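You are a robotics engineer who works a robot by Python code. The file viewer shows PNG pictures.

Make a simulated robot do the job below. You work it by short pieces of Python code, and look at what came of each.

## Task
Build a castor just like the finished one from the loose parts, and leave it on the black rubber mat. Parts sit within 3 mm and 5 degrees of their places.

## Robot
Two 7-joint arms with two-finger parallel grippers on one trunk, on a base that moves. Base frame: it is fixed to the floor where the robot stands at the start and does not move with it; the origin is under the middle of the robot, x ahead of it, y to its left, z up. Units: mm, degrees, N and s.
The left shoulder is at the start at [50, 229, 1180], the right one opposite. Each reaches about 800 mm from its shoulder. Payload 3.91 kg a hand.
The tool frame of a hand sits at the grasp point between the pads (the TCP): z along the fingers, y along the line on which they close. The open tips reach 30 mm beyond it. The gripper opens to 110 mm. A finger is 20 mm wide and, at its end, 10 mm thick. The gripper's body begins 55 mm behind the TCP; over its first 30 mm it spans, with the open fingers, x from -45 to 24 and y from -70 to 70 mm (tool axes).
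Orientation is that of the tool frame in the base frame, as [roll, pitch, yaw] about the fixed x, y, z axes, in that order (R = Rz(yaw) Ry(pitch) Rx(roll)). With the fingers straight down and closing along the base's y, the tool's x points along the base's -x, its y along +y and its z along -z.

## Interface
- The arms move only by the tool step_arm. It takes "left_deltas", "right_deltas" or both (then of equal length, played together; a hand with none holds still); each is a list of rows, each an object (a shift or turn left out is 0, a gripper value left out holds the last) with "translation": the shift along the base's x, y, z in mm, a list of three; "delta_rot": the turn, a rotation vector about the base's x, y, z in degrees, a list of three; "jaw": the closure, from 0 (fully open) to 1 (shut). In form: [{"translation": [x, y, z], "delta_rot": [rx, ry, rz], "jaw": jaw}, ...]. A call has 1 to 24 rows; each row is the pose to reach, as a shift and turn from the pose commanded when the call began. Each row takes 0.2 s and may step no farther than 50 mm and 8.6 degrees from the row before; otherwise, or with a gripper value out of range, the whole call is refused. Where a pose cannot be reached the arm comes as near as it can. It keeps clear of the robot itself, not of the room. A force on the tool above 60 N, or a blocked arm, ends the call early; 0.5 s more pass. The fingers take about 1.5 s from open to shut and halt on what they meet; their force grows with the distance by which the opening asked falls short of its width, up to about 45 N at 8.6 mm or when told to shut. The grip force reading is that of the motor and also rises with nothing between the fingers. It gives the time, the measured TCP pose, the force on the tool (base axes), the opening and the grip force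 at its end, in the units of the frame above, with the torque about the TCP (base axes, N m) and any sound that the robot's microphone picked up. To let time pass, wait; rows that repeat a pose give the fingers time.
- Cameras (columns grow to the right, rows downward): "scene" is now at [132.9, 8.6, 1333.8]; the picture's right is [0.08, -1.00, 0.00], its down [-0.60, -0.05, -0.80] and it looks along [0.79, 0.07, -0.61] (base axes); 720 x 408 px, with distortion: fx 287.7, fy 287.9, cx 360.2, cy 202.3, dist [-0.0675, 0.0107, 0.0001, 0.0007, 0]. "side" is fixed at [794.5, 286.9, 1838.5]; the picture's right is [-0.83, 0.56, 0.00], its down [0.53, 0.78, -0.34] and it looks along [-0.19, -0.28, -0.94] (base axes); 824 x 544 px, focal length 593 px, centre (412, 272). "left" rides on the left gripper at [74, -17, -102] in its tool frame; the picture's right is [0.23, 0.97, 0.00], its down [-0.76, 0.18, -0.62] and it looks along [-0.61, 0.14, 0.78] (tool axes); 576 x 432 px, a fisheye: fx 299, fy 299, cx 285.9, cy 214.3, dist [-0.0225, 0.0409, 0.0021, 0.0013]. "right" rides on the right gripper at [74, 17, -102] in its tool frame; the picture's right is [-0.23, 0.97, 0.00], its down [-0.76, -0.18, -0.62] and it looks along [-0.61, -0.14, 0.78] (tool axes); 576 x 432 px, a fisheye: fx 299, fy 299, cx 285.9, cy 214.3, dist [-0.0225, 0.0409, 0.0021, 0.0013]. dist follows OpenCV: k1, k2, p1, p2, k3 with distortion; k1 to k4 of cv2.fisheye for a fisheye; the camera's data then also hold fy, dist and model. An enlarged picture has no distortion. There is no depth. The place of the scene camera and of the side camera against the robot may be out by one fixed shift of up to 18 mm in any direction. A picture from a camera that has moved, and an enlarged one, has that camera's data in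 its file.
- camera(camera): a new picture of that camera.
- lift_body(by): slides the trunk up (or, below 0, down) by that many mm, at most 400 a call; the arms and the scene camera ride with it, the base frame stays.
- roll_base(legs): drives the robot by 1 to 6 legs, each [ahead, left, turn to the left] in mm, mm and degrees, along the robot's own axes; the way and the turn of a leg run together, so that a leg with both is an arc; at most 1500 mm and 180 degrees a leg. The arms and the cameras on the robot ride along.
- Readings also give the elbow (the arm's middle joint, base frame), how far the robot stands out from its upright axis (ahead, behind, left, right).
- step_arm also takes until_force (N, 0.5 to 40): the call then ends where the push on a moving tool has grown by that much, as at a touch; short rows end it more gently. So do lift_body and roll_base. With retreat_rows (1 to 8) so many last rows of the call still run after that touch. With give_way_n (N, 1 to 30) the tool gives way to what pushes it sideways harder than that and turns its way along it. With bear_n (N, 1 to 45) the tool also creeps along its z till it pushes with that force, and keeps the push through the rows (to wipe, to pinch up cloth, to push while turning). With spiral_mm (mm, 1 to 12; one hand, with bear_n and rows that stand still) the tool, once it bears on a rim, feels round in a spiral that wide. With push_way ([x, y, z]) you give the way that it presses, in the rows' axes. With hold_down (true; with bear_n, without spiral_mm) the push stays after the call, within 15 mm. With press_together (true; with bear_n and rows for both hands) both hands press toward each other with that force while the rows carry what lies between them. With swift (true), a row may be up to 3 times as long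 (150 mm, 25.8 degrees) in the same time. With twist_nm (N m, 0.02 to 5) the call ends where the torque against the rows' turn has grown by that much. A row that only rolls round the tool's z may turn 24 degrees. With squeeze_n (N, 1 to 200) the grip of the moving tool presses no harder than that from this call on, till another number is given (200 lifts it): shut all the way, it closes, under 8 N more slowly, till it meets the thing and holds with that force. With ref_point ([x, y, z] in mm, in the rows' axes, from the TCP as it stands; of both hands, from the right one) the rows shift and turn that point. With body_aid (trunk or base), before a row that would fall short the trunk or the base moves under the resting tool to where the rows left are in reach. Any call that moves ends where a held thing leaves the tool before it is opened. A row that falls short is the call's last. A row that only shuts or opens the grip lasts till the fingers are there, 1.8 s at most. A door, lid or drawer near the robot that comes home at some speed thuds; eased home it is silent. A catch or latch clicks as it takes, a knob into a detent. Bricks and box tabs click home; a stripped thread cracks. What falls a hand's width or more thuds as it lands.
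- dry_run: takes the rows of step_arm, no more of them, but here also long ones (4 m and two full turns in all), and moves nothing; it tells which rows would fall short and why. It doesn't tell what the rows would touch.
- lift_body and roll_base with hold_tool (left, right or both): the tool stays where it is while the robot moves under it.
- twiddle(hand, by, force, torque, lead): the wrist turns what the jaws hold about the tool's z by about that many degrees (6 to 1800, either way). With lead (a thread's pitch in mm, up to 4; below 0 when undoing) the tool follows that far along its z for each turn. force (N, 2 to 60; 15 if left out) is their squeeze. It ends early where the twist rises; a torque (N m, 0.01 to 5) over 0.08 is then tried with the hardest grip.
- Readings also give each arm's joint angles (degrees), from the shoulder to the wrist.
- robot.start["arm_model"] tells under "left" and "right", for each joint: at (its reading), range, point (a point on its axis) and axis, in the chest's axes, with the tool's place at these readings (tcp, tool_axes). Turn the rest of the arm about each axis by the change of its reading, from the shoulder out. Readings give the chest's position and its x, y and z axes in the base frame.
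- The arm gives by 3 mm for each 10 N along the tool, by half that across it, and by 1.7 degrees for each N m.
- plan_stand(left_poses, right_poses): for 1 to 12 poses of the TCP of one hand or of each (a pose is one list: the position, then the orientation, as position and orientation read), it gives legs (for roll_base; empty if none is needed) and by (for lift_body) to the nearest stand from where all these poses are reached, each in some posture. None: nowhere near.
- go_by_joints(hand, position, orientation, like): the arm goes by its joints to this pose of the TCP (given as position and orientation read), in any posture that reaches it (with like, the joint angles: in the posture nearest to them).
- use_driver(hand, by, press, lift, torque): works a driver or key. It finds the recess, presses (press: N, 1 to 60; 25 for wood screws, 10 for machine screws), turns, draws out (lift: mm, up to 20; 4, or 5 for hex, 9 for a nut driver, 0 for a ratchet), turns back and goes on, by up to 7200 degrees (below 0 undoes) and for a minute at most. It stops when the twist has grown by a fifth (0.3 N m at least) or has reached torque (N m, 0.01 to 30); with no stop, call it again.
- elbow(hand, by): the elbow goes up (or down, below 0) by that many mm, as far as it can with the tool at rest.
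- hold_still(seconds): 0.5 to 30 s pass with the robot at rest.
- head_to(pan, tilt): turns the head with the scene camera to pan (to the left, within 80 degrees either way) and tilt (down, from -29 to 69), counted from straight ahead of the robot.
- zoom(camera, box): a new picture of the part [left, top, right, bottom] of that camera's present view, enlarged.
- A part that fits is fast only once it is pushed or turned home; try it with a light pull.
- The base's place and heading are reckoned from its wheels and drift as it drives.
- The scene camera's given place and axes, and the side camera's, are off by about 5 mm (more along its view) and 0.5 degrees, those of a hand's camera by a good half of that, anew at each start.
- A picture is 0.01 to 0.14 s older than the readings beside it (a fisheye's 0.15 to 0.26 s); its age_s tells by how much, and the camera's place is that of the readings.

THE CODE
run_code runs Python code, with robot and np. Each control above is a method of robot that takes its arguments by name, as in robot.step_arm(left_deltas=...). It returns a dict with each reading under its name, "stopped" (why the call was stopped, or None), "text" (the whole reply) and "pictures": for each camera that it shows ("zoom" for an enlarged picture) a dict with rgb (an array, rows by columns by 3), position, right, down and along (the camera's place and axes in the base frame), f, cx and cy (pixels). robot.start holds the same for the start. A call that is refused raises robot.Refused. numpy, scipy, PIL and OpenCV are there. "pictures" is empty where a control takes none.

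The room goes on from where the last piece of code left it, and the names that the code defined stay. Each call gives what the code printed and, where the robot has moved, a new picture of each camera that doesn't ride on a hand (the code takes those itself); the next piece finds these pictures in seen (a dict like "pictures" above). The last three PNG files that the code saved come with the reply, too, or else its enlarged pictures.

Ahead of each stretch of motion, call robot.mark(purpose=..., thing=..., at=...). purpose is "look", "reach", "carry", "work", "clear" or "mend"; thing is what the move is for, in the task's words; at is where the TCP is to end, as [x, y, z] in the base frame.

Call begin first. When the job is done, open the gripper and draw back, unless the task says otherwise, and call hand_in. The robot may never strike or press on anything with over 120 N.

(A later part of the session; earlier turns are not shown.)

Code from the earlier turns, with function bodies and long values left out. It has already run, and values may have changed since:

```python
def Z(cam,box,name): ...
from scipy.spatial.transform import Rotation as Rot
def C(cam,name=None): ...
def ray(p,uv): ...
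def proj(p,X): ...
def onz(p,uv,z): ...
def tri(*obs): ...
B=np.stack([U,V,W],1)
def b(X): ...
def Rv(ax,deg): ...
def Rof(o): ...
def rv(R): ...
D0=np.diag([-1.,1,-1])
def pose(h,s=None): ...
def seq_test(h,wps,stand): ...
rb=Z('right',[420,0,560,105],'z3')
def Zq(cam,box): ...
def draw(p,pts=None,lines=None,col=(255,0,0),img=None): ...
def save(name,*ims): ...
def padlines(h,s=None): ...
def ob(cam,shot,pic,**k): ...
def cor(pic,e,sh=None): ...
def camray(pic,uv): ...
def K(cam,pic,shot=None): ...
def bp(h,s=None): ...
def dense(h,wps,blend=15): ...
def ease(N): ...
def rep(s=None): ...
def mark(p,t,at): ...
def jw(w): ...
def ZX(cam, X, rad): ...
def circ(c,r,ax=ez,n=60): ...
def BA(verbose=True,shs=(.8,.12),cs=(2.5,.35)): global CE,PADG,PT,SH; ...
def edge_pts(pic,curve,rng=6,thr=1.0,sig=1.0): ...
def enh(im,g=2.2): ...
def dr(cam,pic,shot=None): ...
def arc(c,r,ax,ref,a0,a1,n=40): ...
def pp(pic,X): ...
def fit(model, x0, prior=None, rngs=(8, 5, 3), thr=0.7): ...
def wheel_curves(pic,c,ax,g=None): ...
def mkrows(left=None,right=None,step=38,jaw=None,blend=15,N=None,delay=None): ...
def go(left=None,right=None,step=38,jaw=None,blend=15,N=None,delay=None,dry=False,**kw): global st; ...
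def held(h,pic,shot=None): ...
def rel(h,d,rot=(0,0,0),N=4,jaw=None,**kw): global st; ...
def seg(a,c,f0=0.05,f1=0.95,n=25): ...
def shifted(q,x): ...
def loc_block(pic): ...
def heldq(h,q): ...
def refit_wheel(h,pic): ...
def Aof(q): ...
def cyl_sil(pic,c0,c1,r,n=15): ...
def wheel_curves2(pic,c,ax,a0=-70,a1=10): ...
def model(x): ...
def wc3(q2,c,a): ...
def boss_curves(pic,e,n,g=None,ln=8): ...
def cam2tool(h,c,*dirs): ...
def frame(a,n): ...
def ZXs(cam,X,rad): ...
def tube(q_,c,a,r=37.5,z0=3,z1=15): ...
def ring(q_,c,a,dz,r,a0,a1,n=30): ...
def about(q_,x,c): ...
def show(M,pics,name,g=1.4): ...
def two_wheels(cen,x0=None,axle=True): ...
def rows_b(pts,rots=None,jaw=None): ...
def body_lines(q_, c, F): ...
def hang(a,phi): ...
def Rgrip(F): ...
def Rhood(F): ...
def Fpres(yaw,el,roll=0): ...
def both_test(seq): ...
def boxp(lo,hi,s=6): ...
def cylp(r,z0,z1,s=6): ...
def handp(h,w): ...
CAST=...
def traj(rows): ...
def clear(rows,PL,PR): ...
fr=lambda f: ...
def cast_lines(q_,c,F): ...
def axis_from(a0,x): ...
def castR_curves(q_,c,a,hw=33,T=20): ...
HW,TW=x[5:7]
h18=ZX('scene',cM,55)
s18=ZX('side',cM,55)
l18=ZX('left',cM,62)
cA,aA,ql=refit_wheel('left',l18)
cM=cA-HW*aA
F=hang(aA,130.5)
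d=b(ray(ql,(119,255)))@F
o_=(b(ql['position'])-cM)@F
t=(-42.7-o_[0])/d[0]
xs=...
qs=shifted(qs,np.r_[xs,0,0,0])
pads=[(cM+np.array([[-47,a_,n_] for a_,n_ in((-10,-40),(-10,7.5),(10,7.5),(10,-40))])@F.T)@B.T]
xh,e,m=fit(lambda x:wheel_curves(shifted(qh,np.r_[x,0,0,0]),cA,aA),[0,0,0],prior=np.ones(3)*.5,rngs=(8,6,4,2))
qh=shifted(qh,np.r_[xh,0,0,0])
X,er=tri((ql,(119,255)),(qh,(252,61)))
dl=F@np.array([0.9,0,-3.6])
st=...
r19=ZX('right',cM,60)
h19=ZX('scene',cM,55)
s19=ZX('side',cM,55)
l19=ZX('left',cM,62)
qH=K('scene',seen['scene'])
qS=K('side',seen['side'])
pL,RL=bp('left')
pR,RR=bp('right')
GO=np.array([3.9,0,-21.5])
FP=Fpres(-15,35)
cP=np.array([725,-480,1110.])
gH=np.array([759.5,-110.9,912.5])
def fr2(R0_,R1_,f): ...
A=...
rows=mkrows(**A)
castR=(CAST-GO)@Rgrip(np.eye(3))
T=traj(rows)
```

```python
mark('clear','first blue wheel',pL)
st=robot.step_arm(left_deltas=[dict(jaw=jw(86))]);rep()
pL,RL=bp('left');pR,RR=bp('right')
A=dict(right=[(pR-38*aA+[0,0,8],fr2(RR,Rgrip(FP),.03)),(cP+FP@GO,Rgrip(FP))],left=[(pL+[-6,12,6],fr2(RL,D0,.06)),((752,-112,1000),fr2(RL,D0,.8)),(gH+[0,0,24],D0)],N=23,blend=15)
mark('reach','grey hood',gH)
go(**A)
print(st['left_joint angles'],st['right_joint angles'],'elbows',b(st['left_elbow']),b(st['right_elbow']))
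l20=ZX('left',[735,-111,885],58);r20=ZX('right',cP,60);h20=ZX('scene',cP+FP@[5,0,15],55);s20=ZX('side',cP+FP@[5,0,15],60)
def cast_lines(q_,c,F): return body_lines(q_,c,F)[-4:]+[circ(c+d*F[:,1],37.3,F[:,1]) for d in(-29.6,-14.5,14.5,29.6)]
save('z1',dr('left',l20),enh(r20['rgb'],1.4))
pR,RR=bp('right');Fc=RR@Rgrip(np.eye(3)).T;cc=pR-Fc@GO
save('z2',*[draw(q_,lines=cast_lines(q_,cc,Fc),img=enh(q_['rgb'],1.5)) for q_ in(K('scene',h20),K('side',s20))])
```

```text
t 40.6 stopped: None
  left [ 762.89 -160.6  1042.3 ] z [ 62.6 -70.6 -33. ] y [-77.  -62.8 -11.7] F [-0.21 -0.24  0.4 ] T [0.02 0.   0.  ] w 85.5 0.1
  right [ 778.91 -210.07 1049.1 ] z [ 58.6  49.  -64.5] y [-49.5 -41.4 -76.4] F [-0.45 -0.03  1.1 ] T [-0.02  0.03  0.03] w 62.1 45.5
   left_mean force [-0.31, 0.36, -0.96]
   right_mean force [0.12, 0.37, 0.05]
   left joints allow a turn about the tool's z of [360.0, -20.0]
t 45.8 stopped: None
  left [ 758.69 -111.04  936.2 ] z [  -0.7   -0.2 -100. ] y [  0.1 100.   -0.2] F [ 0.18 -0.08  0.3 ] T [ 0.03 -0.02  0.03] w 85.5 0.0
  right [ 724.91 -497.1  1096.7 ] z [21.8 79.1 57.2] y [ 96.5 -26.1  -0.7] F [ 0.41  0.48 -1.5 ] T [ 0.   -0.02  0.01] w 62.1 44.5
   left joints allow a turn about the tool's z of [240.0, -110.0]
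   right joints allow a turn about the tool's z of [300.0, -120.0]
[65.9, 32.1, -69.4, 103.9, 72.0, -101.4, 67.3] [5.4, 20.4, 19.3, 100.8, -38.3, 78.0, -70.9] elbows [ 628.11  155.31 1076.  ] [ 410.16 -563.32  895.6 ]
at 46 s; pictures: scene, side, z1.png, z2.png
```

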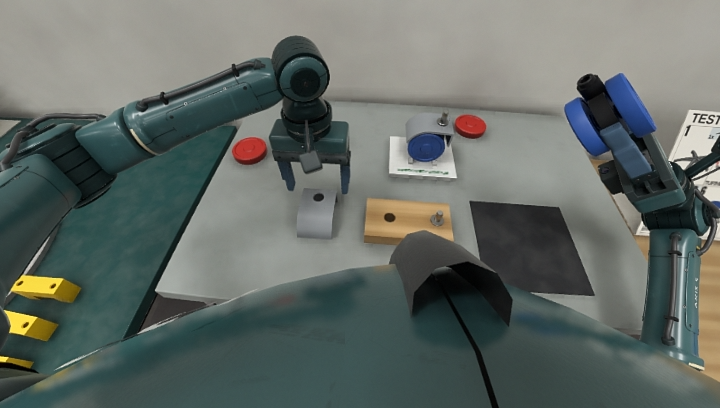

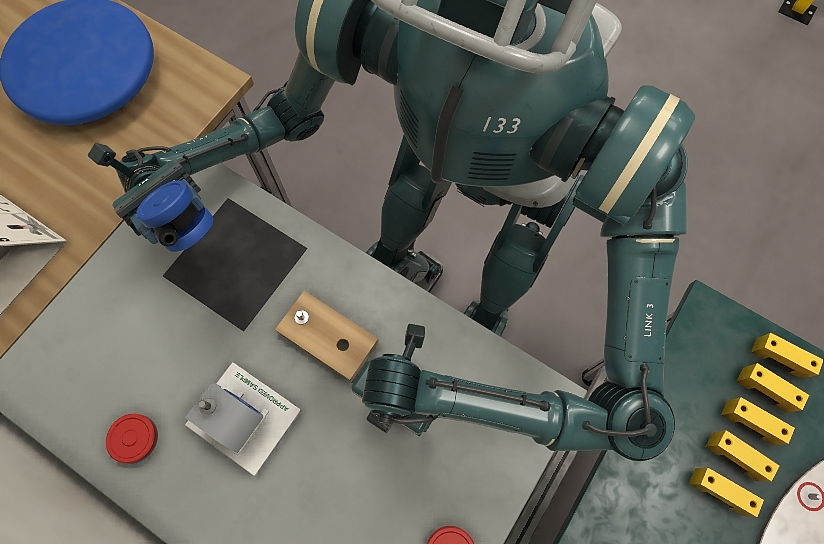

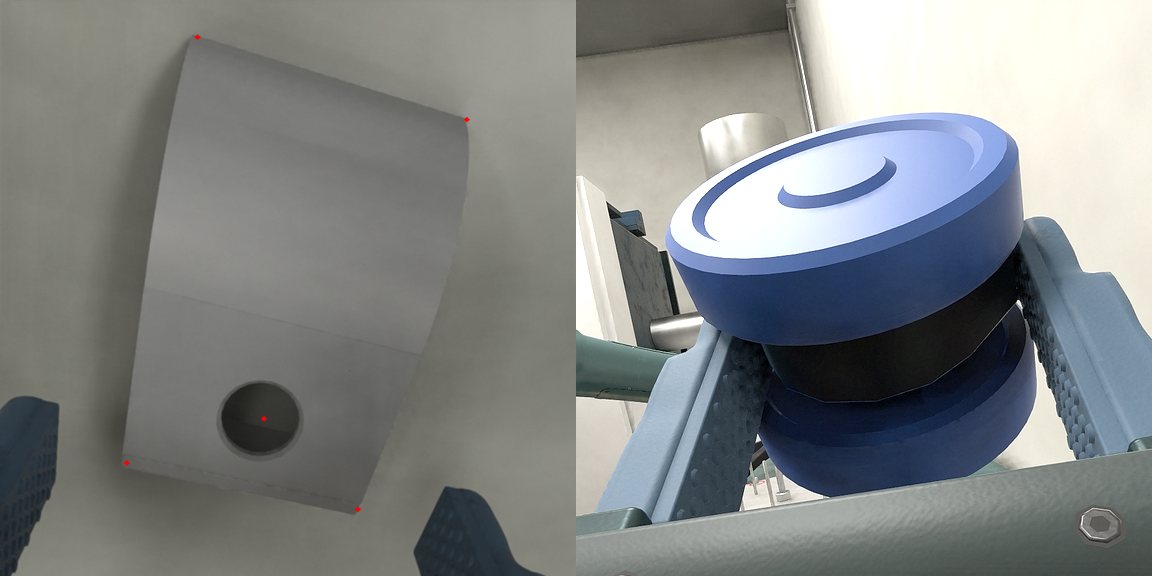

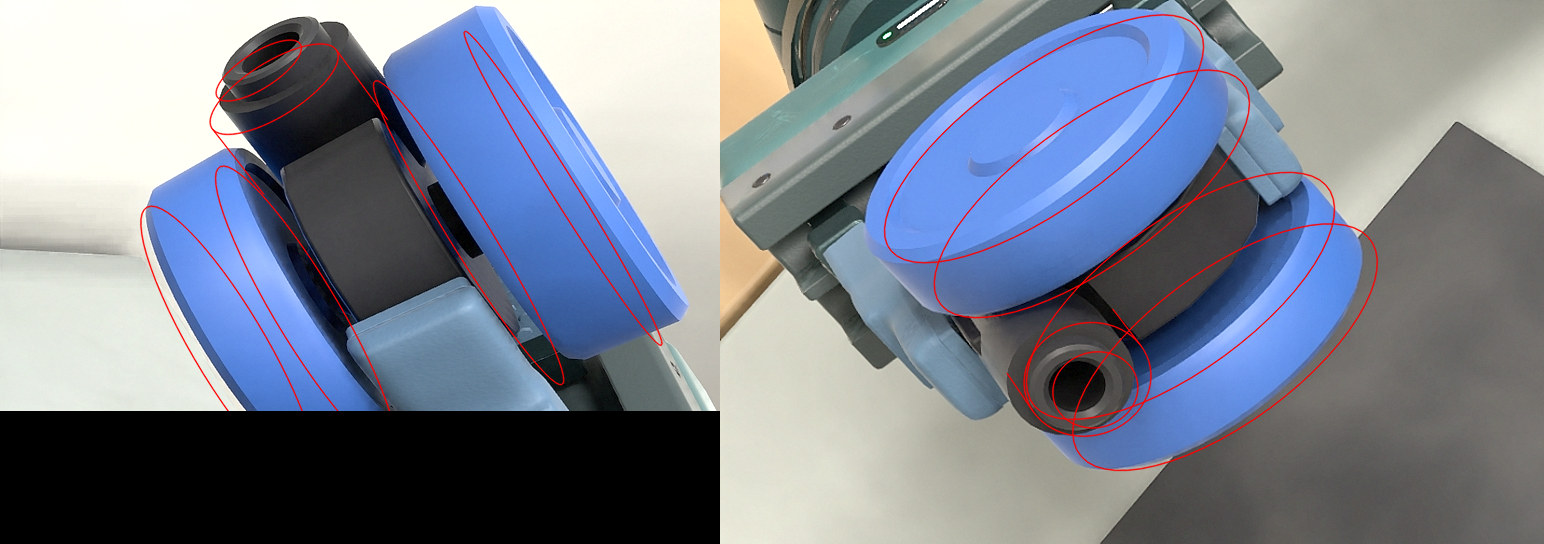

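```python
rel('left',[1.0,-0.3,-23.3],N=5)
st=robot.step_arm(left_deltas=[dict(jaw=1)]);rep()
l21=ZX('left',[735,-111,885],58);h21=ZX('scene',[740,-111,890],50)
save('z1',dr('left',l21),dr('scene',h21))
h22=ZX('scene',cP+FP@[5,0,12],68);s22=ZX('side',cP+FP@[5,0,15],62);r22=ZX('right',cP,60)
save('z2',enh(h22['rgb'],1.5),enh(s22['rgb'],1.5))
```

```text
t 47.2 stopped: None
  left [ 760.7  -111.44  912.9 ] z [  -0.5   -0.2 -100. ] y [ -0.1 100.   -0.2] F [ 0.09 -0.04  0.1 ] T [ 0.    0.03 -0.03] w 85.5 0.0
  right [ 725.47 -498.09 1097.9 ] z [21.9 78.9 57.4] y [ 96.5 -26.2  -0.8] F [ 0.4 -0.6 -0.8] T [-0.03 -0.01  0.  ] w 62.1 45.1
   left joints allow a turn about the tool's z of [240.0, -110.0]
t 48.4 stopped: None
  left [ 760.64 -111.31  913.2 ] z [   0.    -0.3 -100. ] y [ -0.3 100.   -0.3] F [-0.12  0.48  0.2 ] T [ 0.01 -0.01  0.02] w 61.4 45.0
  right [ 725.51 -498.   1097.9 ] z [21.9 78.9 57.4] y [ 96.5 -26.2  -0.8] F [-0.98 -0.03 -0.4 ] T [-0.03  0.02  0.01] w 62.1 44.6
   left_mean force [0.34, -0.08, 0.42]
   right_mean force [-0.02, 0.0, -0.93]
   left joints allow a turn about the tool's z of [240.0, -110.0]
at 48 s; pictures: scene, side, z1.png, z2.png
```

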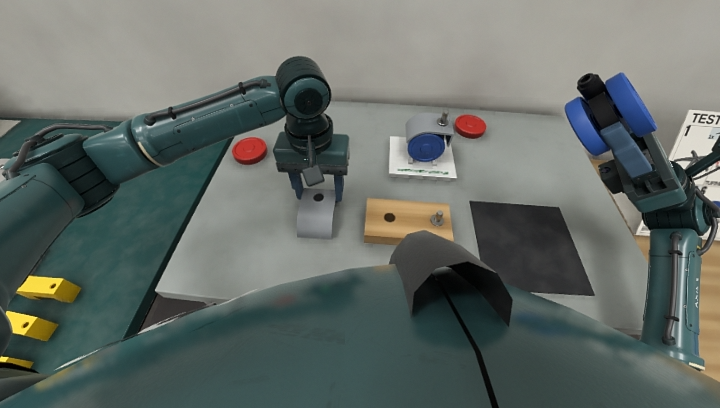

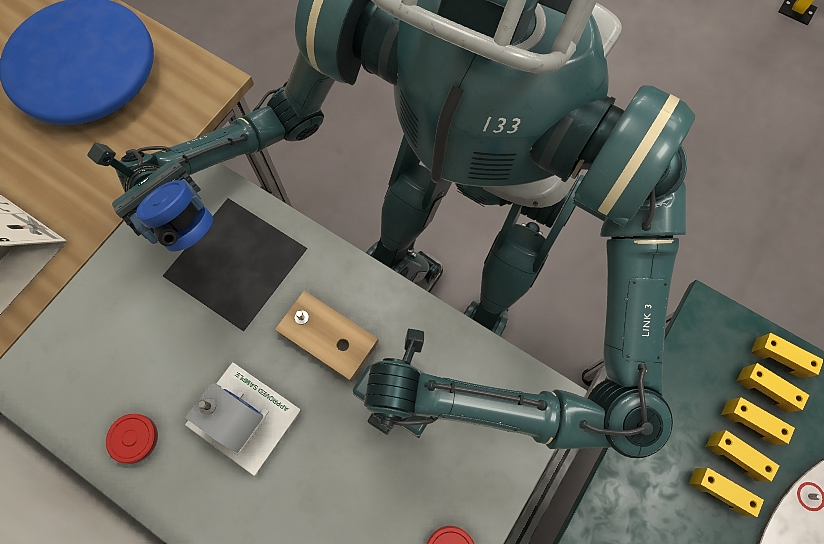

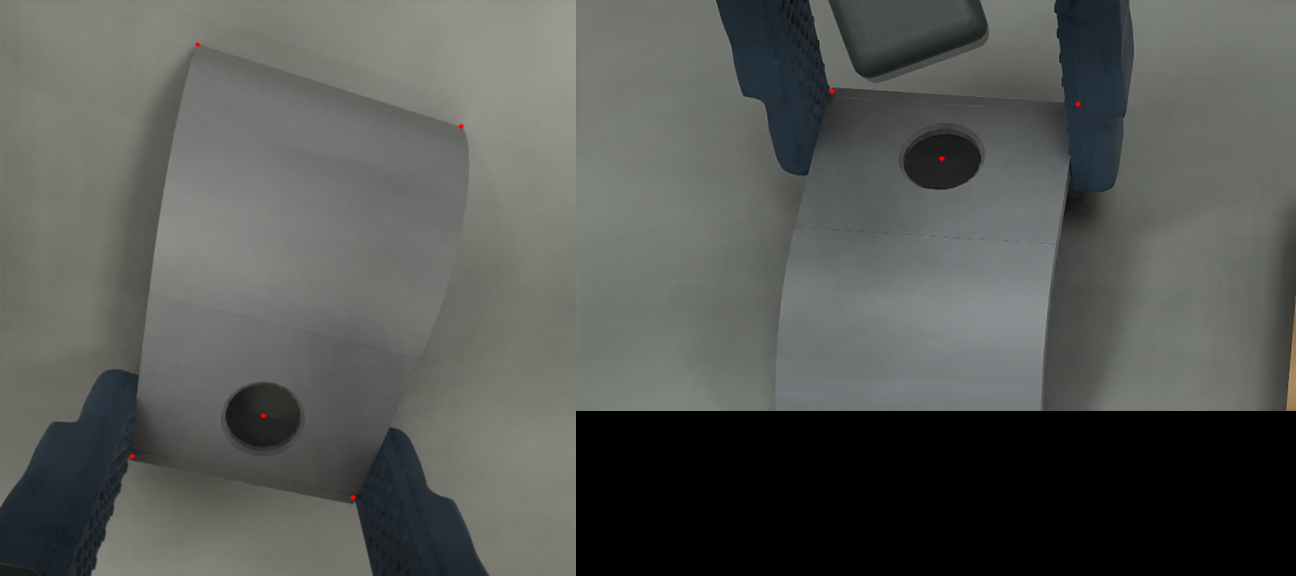

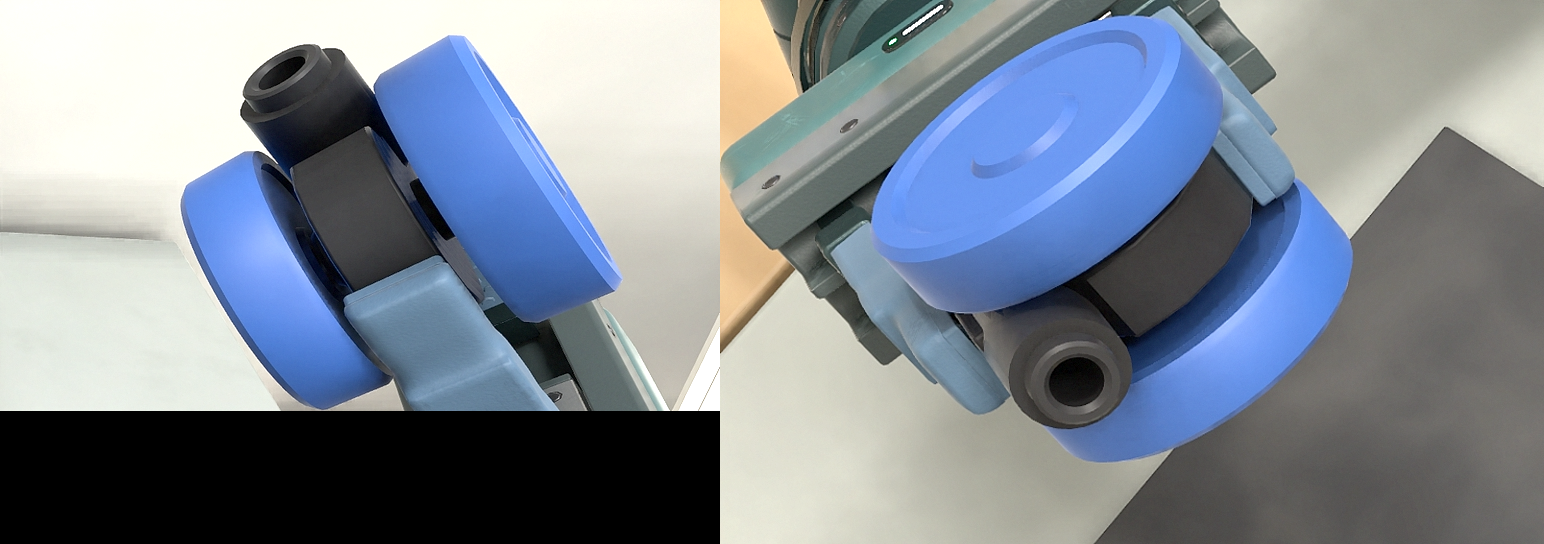

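```python
def Rd(v): return Rot.from_rotvec(np.radians(v)).as_matrix()
def cast_curves(q_,c,F,hw=None,T=None,bo=(24,46),boss=True,rA=(-35,35),rB=(-60,60)):
    hw=hw or HW;T=T or TW;o,a,n=F.T;cB=c-hw*a;cA_=c+hw*a
    M=ring(q_,cB,-a,1.95,37.5,*rB)+ring(q_,cB,-a,T-2,37.5,*rB)+tube(q_,cB,-a,37.5,3,16)+ring(q_,cA_,a,1.95,37.5,*rA)+ring(q_,cA_,a,T-2,37.5,*rA)+tube(q_,cA_,a,37.5,3,12)
    if boss:
        e=c+bo[0]*o+bo[1]*n;M+=boss_curves(q_,e,n,ln=12)[:5]+[(q_,circ(e,6.3,n,30))]
    return M
qh,qs=K('scene',h22),K('side',s22)
X1,er=tri((qh,(282,71)),(qs,(354,381)));print(b(X1),er)
pR,RR=bp('right');Fc=RR@Rgrip(np.eye(3)).T;c0=b(X1)-Fc@[24,0,46];print((c0-pR)@Fc)
d=b(ray(qs,(354,381)));w=b(X1)-b(qs['position']);s0=w-d*(w@d)
def model(x): 
    F_=Rd(x[3:6])@Fc
    return cast_curves(qh,x[:3],F_,x[9],x[10],x[11:13])+cast_curves(shifted(qs,np.r_[x[6:9],0,0,0]),x[:3],F_,x[9],x[10],x[11:13],rA=(-20,30))
x,e,m=fit(model,np.r_[c0-s0,0,0,0,0*s0,HW,TW,24,46],prior=np.r_[3,3,3,1,1,1,.3,.3,.3,.2,.2,.05,.05],rngs=(6,4,3,2),thr=0.6)
print(x,e,m);cC=x[:3];FC=Rd(x[3:6])@Fc;xC=x.copy();show(model(x),(h22,s22),'z1',1.5)
eC=cC+FC@[x[11],0,x[12]];print('neck end',eC,FC*100)
# hood: origin at hole centre on the top face, frame (o,a,n)
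def hood_curves(q_,p,F,g=(31,24,43.3,33.2,19.6,10.3),full=True):
    w,lo,R_,hh,lf,rh=g;am=np.arccos((R_-hh)/R_);t=np.linspace(0.02,am*0.62,25)
    cs=[]
    for s_ in(-w,w):
        cs.append(np.stack([-lo-R_*np.sin(t),0*t+s_,R_*np.cos(t)-R_],1));cs.append(seg(np.array([-lo,s_,0]),np.array([-8,s_,0]),n=12))
    cs.append(seg(np.array([-lo-R_*np.sin(am),-w,-hh]),np.array([-lo-R_*np.sin(am),w,-hh])))
    cs.append(seg(np.array([lf,-w,0]),np.array([lf,w,0])))
    t=np.linspace(0,2*np.pi,40);cs.append(np.stack([rh*np.cos(t),rh*np.sin(t),0*t],1))
    return [(q_,(p+c@F.T)@B.T) for c in cs]
ql=K('left',l21);ql0=K('left',l20)
show(hood_curves(ql,b(PT['hole']),np.eye(3))+hood_curves(K('scene',h21),b(PT['hole']),np.eye(3))+hood_curves(K('right',rb,1),b(PT['hole']),np.eye(3)),(l21,h21,rb),'z2',1.3)
```

```text
[ 761.16 -450.73 1139.5 ] [0.2, 0.2]
[-2.33 -2.7  22.98]
[ 727.69 -479.8  1114.02   -0.15    0.44    0.68   -0.44    0.28   -0.02   31.5    20.05   24.02   46.14] 0.2530122818552421 513
neck end [ 760.82 -449.21 1139.96] [[ 96.79  13.12  21.42]
 [-25.08  55.47  79.34]
 [ -1.47 -82.17  56.98]]
at 48 s; pictures: z1.png, z2.png
```

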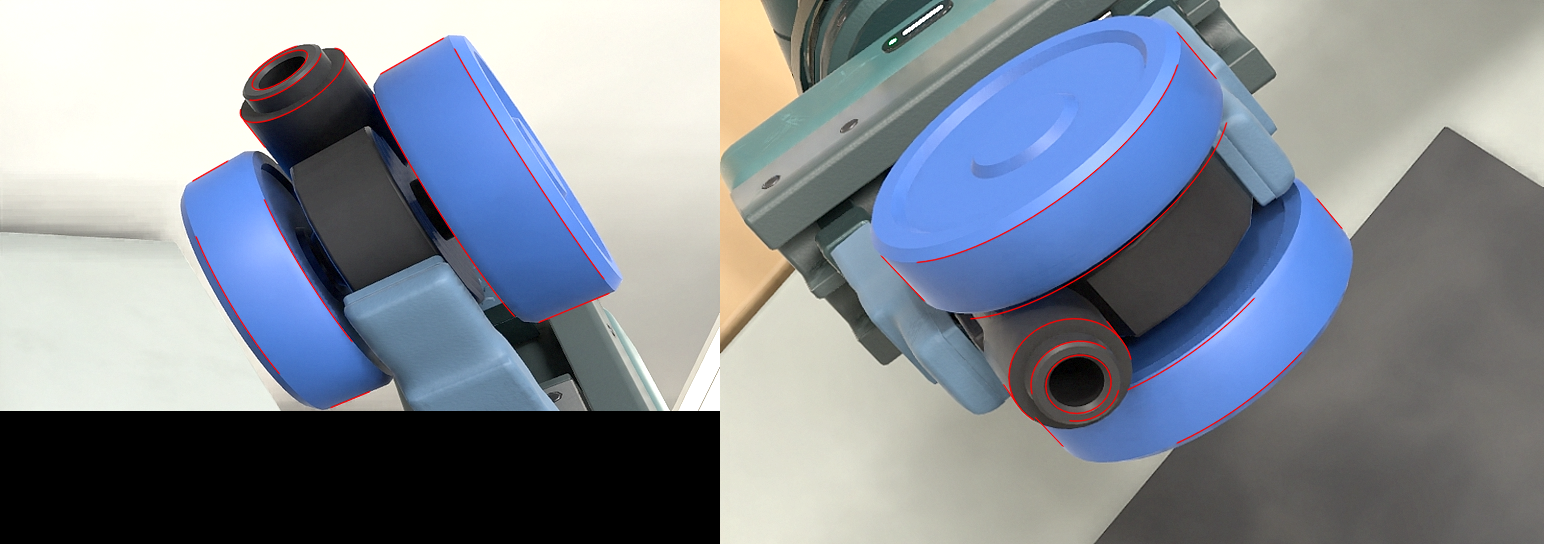

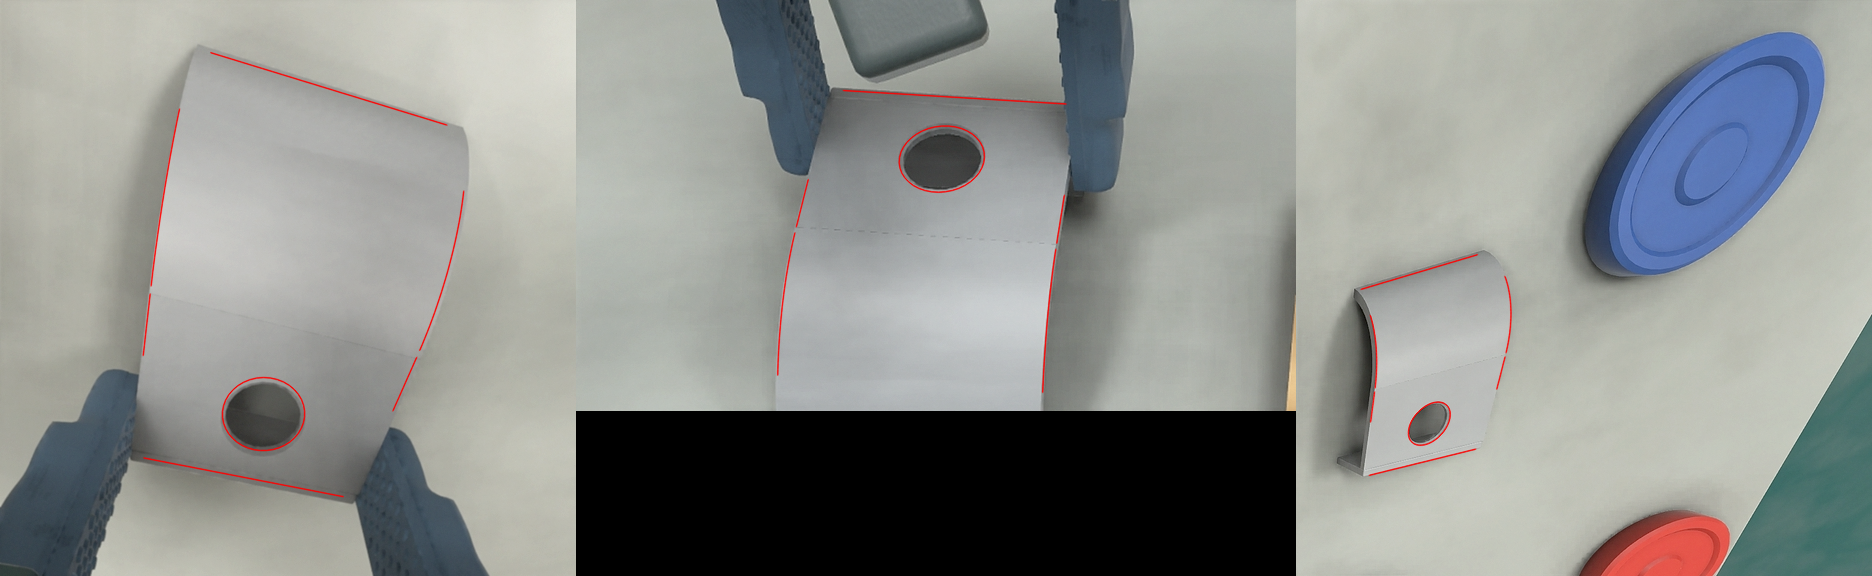

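```python
HG=np.array([31,24,43.3,33.2,19.6,10.3])
def fit_hood(q_,p0,F0,pr=.3):
    x,e,m=fit(lambda x:hood_curves(q_,x[:3],Rd(x[3:6])@F0,HG),np.r_[p0,0,0,0],prior=np.r_[3,3,3,pr,pr,pr],rngs=(8,5,3,2),thr=0.5)
    print('hood',x[:3]-p0,x[3:],round(e,2),m);return x[:3],Rd(x[3:6])@F0
qh=K('scene',h21)
x,e,m=fit(lambda x:hood_curves(ql,x[:3],Rd(x[3:6]),np.r_[31,24,x[6:10]])+hood_curves(shifted(qh,np.r_[x[10:13],0,0,0]),x[:3],Rd(x[3:6]),np.r_[31,24,x[6:10]]),np.r_[b(PT['hole'])+[0,0,.7],0,0,0,HG[2:],0,0,0],prior=np.r_[3,3,3,.05,.05,.3,.2,.2,.2,.2,.3,.3,.3],rngs=(6,4,3,2),thr=0.5)
print(x,e,m);HG=np.r_[31,24,x[6:10]];pHd,FHd=x[:3],Rd(x[3:6])
HC=((pHd-b(ql['position']))@Aof(ql),Aof(ql).T@FHd)
t_=cam2tool('left',HC[0],*HC[1].T);hT=t_[0];hF=np.stack(t_[1:],1);print(hT,hF*100)
def left_for(p,F,pT,FT_):
    R=F@FT_.T;u_,_,v_=np.linalg.svd(R);R=u_@v_
    return p-R@pT,R
pL,RL=bp('left');nC=FC[:,2]
t1=left_for(eC+nC*85,FC,hT,hF);t2=left_for(eC+nC*35,FC,hT,hF)
A=dict(left=[(pL+[0,0,60],RL),((770,-270,1130),fr2(RL,t1[1],.7)),t1,t2],blend=30,step=40)
rows=mkrows(**A);clear(rows,np.vstack([handp('left',62),hT+boxp((-67,-31,-33),(20,31,0))@hF.T]),np.vstack([handp('right',62),castR]))
mark('carry','grey hood onto the boss of the body',left_for(eC-nC*3,FC,hT,hF)[0])
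rows['left_deltas'].append(rows['left_deltas'][-1]);print(robot.dry_run(**rows)['text'])
st=robot.step_arm(**rows);rep()
print(st['left_joint angles'],'elbows',b(st['left_elbow']),b(st['right_elbow']))
cen=cC+FC@[0,0,35]
l23=ZX('left',cen,70);h23=ZX('scene',cen,85);s23=ZX('side',cen,70);r23=ZX('right',cen,80)
ql,qh,qs,qr=K('left',l23),K('scene',h23),K('side',s23),K('right',r23)
p0=b(ql['position'])+Aof(ql)@HC[0];F0=Aof(ql)@HC[1]
pHd,FHd=fit_hood(ql,p0,F0)
print((pHd-eC)@FC,rv(FC.T@FHd))
M=sum([hood_curves(q_,pHd,FHd,HG)+cast_curves(q_,cC,FC,31.5,19.6) for q_ in(ql,qh,qs,qr)],[])
show(M,(l23,r23),'z1',1.3);show(M,(h23,s23),'z2',1.3)
```

```text
[ 750.69 -111.03  896.61    0.01   -0.01   -0.35   43.47   33.26   20.23    9.37    1.28    0.33    0.12] 0.225549917730541 298
[10.07 -0.2  17.15] [[-100.     -0.87   -0.08]
 [  -0.87  100.     -0.07]
 [   0.09   -0.08 -100.  ]]
[(258, 877, 926), (250, 904, 926), (240, 934, 926), (221, 959, 926), (203, 982, 926), (183, 1007, 926), (152, 1032, 926), (123, 1058, 926), (95, 1081, 926), (74, 1103, 926), (60, 1123, 926), (42, 1130, 926), (18, 1122, 926), (5, 1115, 926)]
every row is in reach
t 51.8 stopped: None
  left [ 782.09 -406.9  1169.9 ] z [-21.3 -79.2 -57.2] y [ 13.   55.7 -82. ] F [-0.46  0.19  0.3 ] T [ 0.   -0.02  0.02] w 61.4 44.6
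  right [ 725.51 -498.   1097.6 ] z [21.9 78.9 57.4] y [ 96.5 -26.2  -0.8] F [ 0.39 -0.38 -1.  ] T [-0.02  0.04 -0.01] w 62.1 45.1
   left joints allow a turn about the tool's z of [220.0, -120.0]
[78.8, -5.0, -50.3, 67.1, 96.1, -78.0, 53.1] elbows [ 680.52  -36.54 1130.7 ] [ 410.16 -563.32  895.6 ]
hood [0.11 0.07 0.07] [ 0.11  0.09 -0.13] 0.2 151
[ 1.56  0.85 37.53] [ 0.36  0.17 -0.42]
at 52 s; pictures: scene, side, z1.png, z2.png
```

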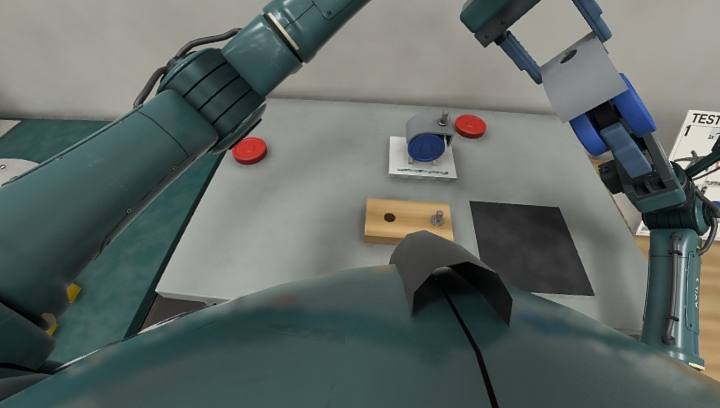

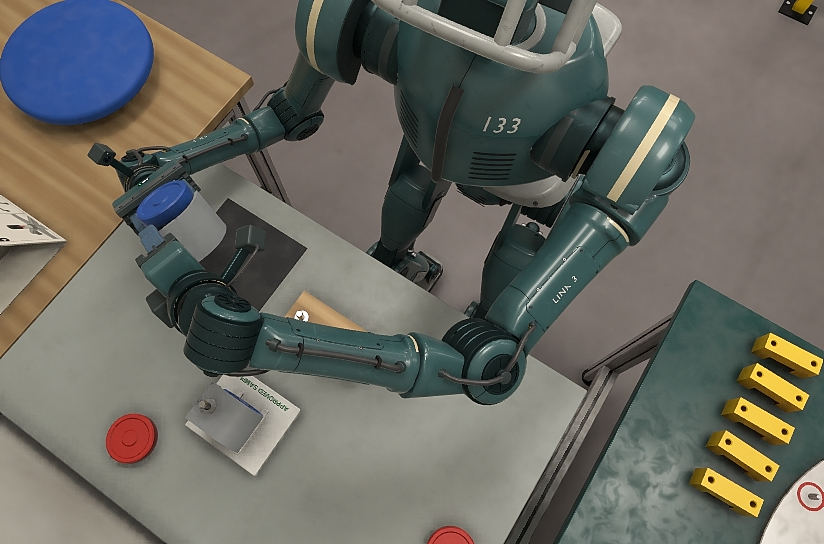

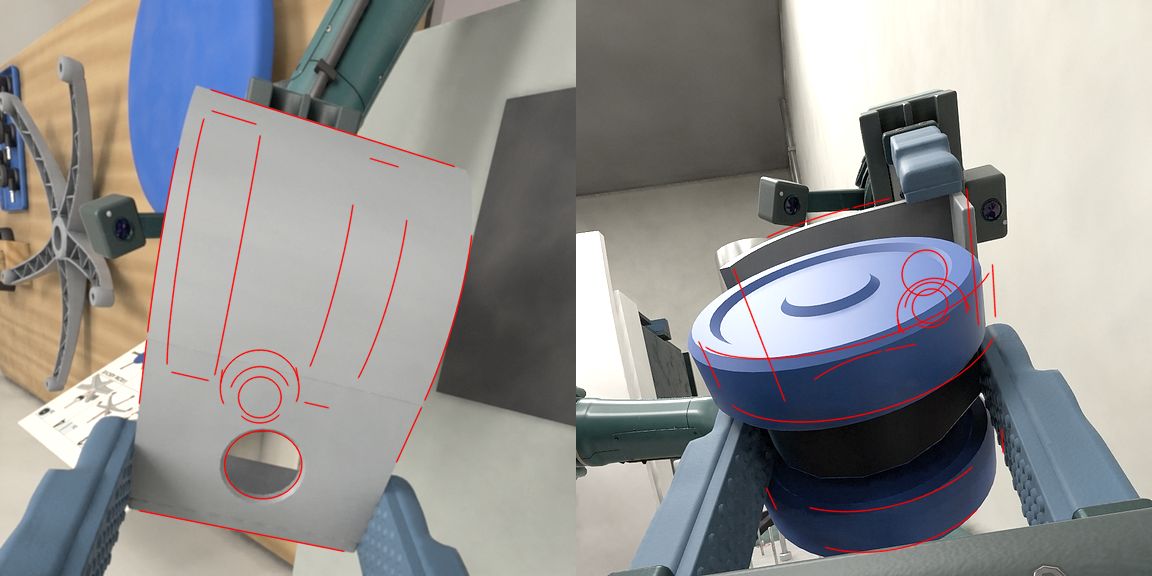

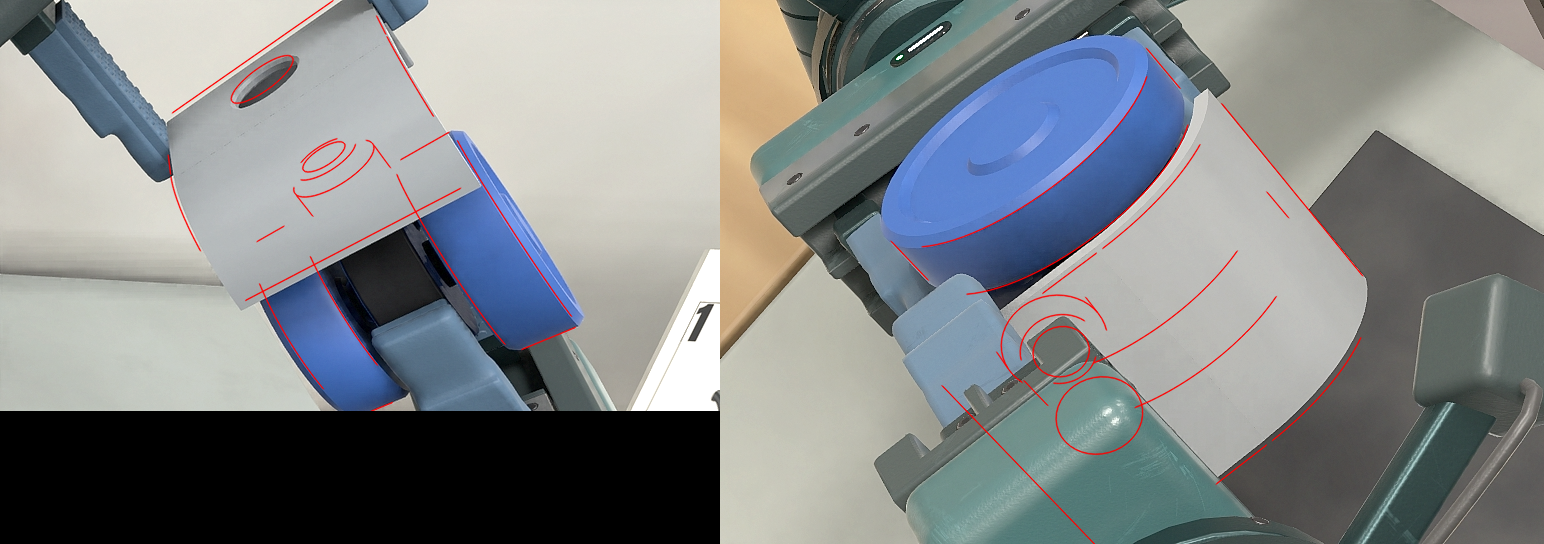

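```python
HG=np.array([31,24.2,43.5,33.2,19.7,10.3])
def loc_fixed(q_,side,c=None,F=None):
    c=cC if c is None else c;F=FC if F is None else F;a=F[:,1];cB=c-31.5*a;cA_=c+31.5*a
    def cv(q2):
        if side: return ring(q2,cB,-a,1.95,37.5,-60,60)+ring(q2,cB,-a,0,35.45,130,230)+ring(q2,cB,-a,0,35.45,-60,60)+ring(q2,cB,-a,0,11,-70,70,12)
        return ring(q2,cB,-a,1.95,37.5,-20,80)+ring(q2,cB,-a,1.95,37.5,-80,20)+tube(q2,cB,-a,37.5,3,16)+ring(q2,cA_,a,1.95,37.5,-50,50)
    x,e,m=fit(lambda x:cv(shifted(q_,np.r_[x,0,0,0])),np.zeros(3),prior=np.ones(3)*.5,rngs=(5,3,2),thr=0.6);print('cam shift',x,round(e,2),m)
    return shifted(q_,np.r_[x,0,0,0]),x,cv
_,xs0,_=loc_fixed(K('side',s22),True);_,xh0,_=loc_fixed(K('scene',h22),False)
def measure_hood(dn,init=None):
    cen=cC+FC@[0,0,12+dn*.55]
    h=ZX('scene',cen,72+dn*.5);s=ZX('side',cen,65)
    qh,xh,cvh=loc_fixed(K('scene',h),False);qs,xs,cvs=loc_fixed(K('side',s),True)
    qh=shifted(K('scene',h),np.r_[xh-xh0,0,0,0]);qs=shifted(K('side',s),np.r_[xs-xs0+xC[6:9],0,0,0])
    p0=eC+FC@init
    def model(x):
        a=hood_curves(qh,x[:3],Rd(x[3:6])@FC,HG);c=hood_curves(qs,x[:3],Rd(x[3:6])@FC,HG)
        return a+[c[i] for i in(0,1,2,4)]
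    x,e,m=fit(model,np.r_[p0,0,0,0],prior=np.r_[3,3,3,.3,.3,.3],rngs=(7,5,3,2),thr=0.6)
    d=(x[:3]-eC)@FC;r=x[3:6]@FC;print('hole rel. neck end (o,a,n)',d,'rot',r,round(e,2),m)
    show(model(x)+cvh(qh)+cvs(qs),(h,s),'z2',1.3);return d,r
Xb,e1=tri((qh,(481,186)),(qs,(488,89)));Xa,e2=tri((qh,(243,310)),(qs,(647,279)))
print((b(Xb)-eC)@FC,(b(Xa)-eC)@FC,e1,e2)
ini=((b(Xb)+b(Xa))/2-eC)@FC+[66.5,0,33.2];print(ini)
d,r=measure_hood(35,ini)
```

```text
cam shift [-0.52 -0.29 -0.95] 0.24 104
cam shift [ 0.14 -0.16 -0.02] 0.01 121
[-64.88 -29.88   1.46] [-65.05  31.81   1.96] [0.1, 0.1] [0.4, 0.4]
[ 1.54  0.96 34.91]
cam shift [-0.05 -0.31  0.21] 0.04 94
cam shift [-0.42 -0.24 -0.46] 0.25 105
hole rel. neck end (o,a,n) [ 0.61  0.48 36.13] rot [ 0.47 -0.94  0.03] 0.23 238
at 52 s; pictures: z2.png
```

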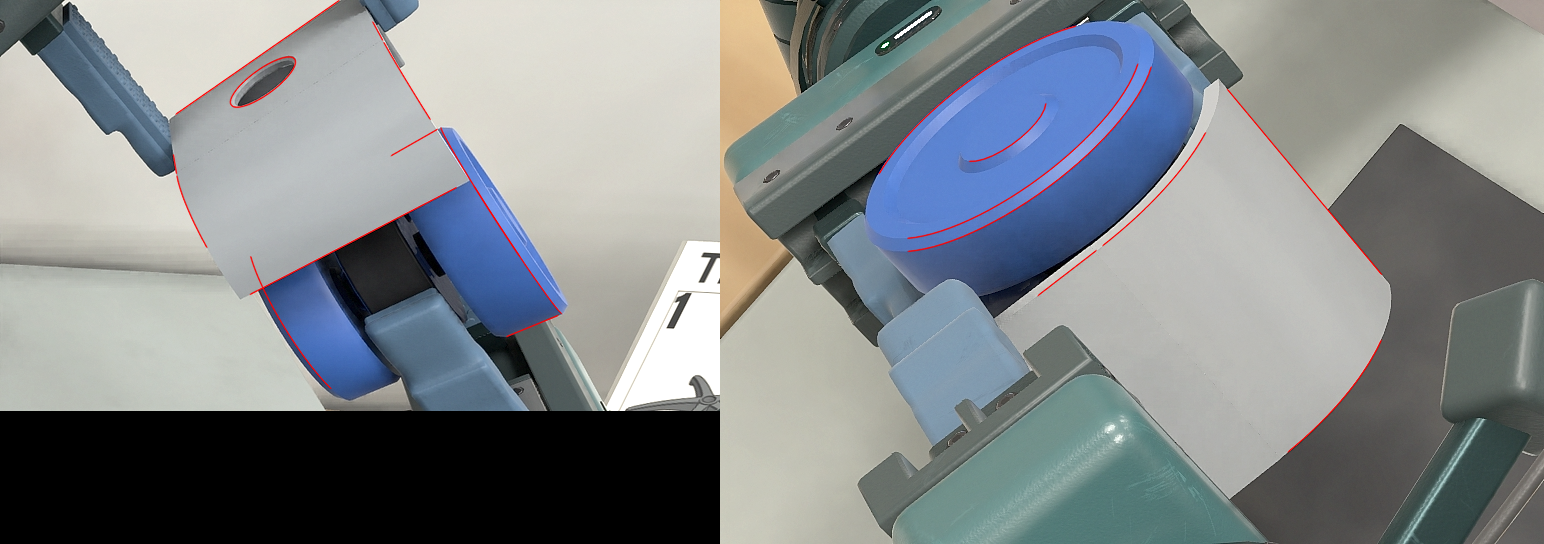

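```python
def relF(h,d,rot=(0,0,0),N=5,rep_=1,**kw):
    global st
    e_=np.r_[ease(N),np.ones(rep_)]
    st=robot.step_arm(**{h+'_deltas':rows_b([FC@np.array(d,float)*f for f in e_],[FC@np.array(rot,float)*f for f in e_])},**kw);rep()
    print('   F in castor frame L',b(st['left_force'])@FC,'R',b(st['right_force'])@FC,'T L',b(st['left_wrist_torque'])@FC)
relF('left',[-0.8,-0.55,-30],[-0.3,0.4,0],N=5)
d,r=measure_hood(6,np.array([0,0,6.1]))
l24=ZX('left',eC+FC@[0,0,4],20);r24=ZX('right',cC+FC@[10,0,20],62)
save('z1',enh(l24['rgb'],1.5),enh(r24['rgb'],1.3))
```

```text
t 53.2 stopped: None
  left [ 775.15 -432.06 1151.8 ] z [-22.  -79.7 -56.2] y [ 12.3  54.9 -82.7] F [-0.02 -0.32  0.3 ] T [-0.02 -0.05  0.05] w 61.4 45.0
  right [ 725.51 -498.   1097.6 ] z [21.9 78.9 57.4] y [ 96.5 -26.2  -0.8] F [ 0.29 -0.88 -0.9 ] T [-0.   -0.01  0.02] w 62.1 45.1
   left joints allow a turn about the tool's z of [220.0, -120.0]
   F in castor frame L [ 0.05 -0.42 -0.08] R [ 0.51  0.29 -1.15] T L [-0.01 -0.07 -0.01]
cam shift [ 0.08 -0.17  0.15] 0.07 51
cam shift [-0.55 -0.1  -0.41] 0.25 102
hole rel. neck end (o,a,n) [ 0.63 -0.62  4.75] rot [-0.   -0.61  0.23] 0.28 210
at 53 s; pictures: scene, side, z2.png, z1.png
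```

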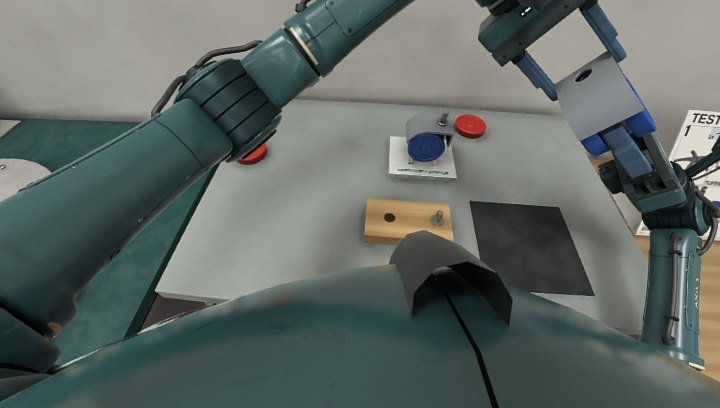

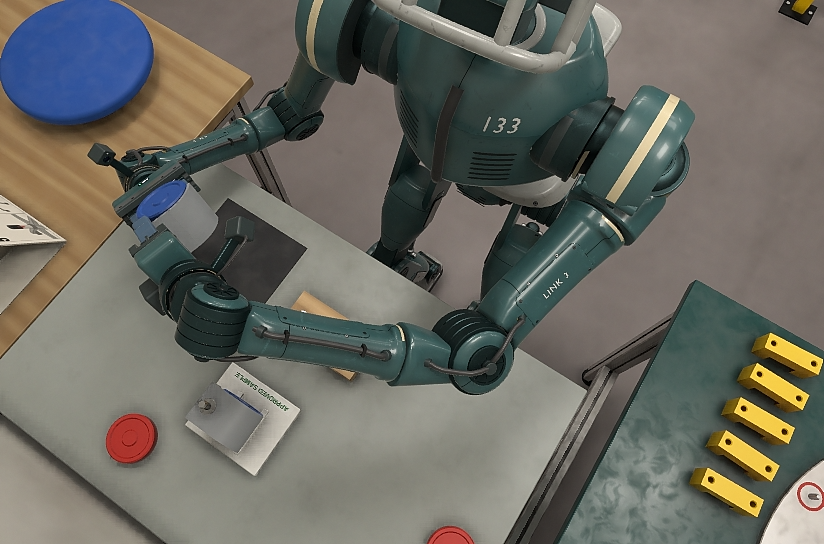

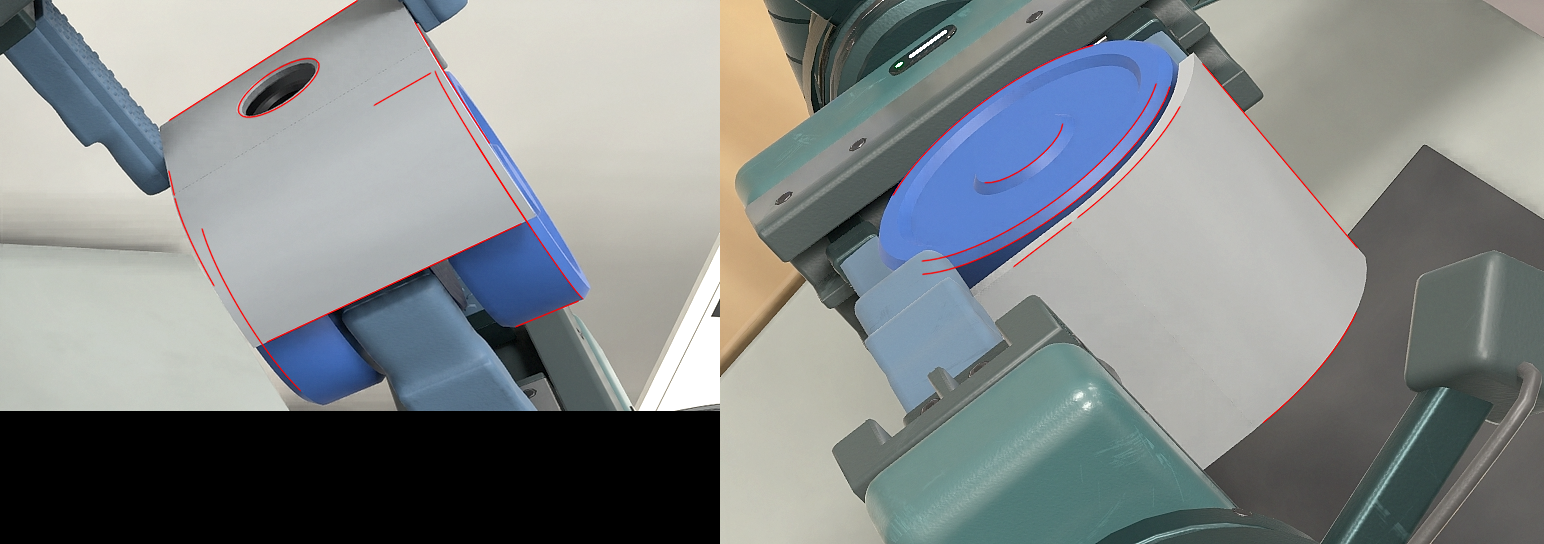

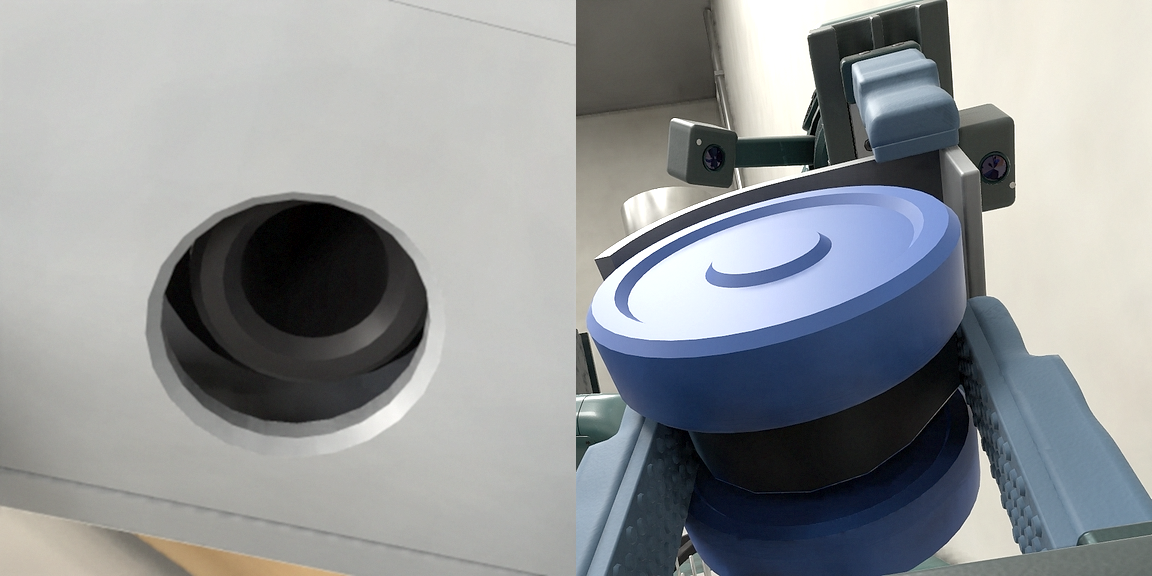

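```python
ql=K('left',l24);p0=b(ql['position'])+Aof(ql)@HC[0]
def onplane(q_,uv,p,n):
    d=b(ray(q_,uv));o=b(q_['position']);return o+d*((p-o)@n)/(d@n)
ph=onplane(ql,(295,324.5),p0,nC);pn=onplane(ql,(315,278),p0-4.75*nC,nC);off=(ph-pn)@FC;print(off)
corr=-(off[:2]+d[:2])/2;print(corr)
mark('work','press the hood onto the boss',bp('left')[0]-8*nC)
pts=[FC@np.array(p) for p in[(corr[0],corr[1],-0.7),(corr[0],corr[1],-3),(corr[0],corr[1],-6),(corr[0],corr[1],-9),(corr[0],corr[1],-11),(corr[0],corr[1],-11)]]
st=robot.step_arm(left_deltas=rows_b(pts),until_force=12);rep();print(b(st['left_force'])@FC,b(st['right_force'])@FC)
d,r=measure_hood(0,np.array([0,0,-2.8]))
l25=ZX('left',eC,22);r25=ZX('right',cC+FC@[10,0,15],55)
save('z1',enh(l25['rgb'],1.5),enh(r25['rgb'],1.3))
```

```text
[ 1.42 -1.13  4.75]
[-1.03  0.88]
t 54.6 stopped: None
  left [ 773.01 -439.07 1147.4 ] z [-22.2 -79.5 -56.5] y [ 12.6  55.1 -82.5] F [0.81 5.62 2.2 ] T [ 0.05  0.02 -0.11] w 61.4 44.4
  right [ 725.34 -499.98 1097.8 ] z [22.8 78.8 57.2] y [ 96.3 -26.9  -1.2] F [-0.48 -5.1  -3.5 ] T [ 0.08  0.06 -0.19] w 62.1 45.0
   left joints allow a turn about the tool's z of [220.0, -120.0]
[-0.66  1.41  5.88] [ 0.86 -0.02 -6.15]
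cam shift [-0.24  0.9   0.5 ] 0.23 43
cam shift [ 1.86 -0.2   0.08] 0.56 41
hole rel. neck end (o,a,n) [-1.23 -0.62 -1.69] rot [-0.14 -0.19  0.14] 0.28 177
at 55 s; pictures: scene, side, z2.png, z1.png
```

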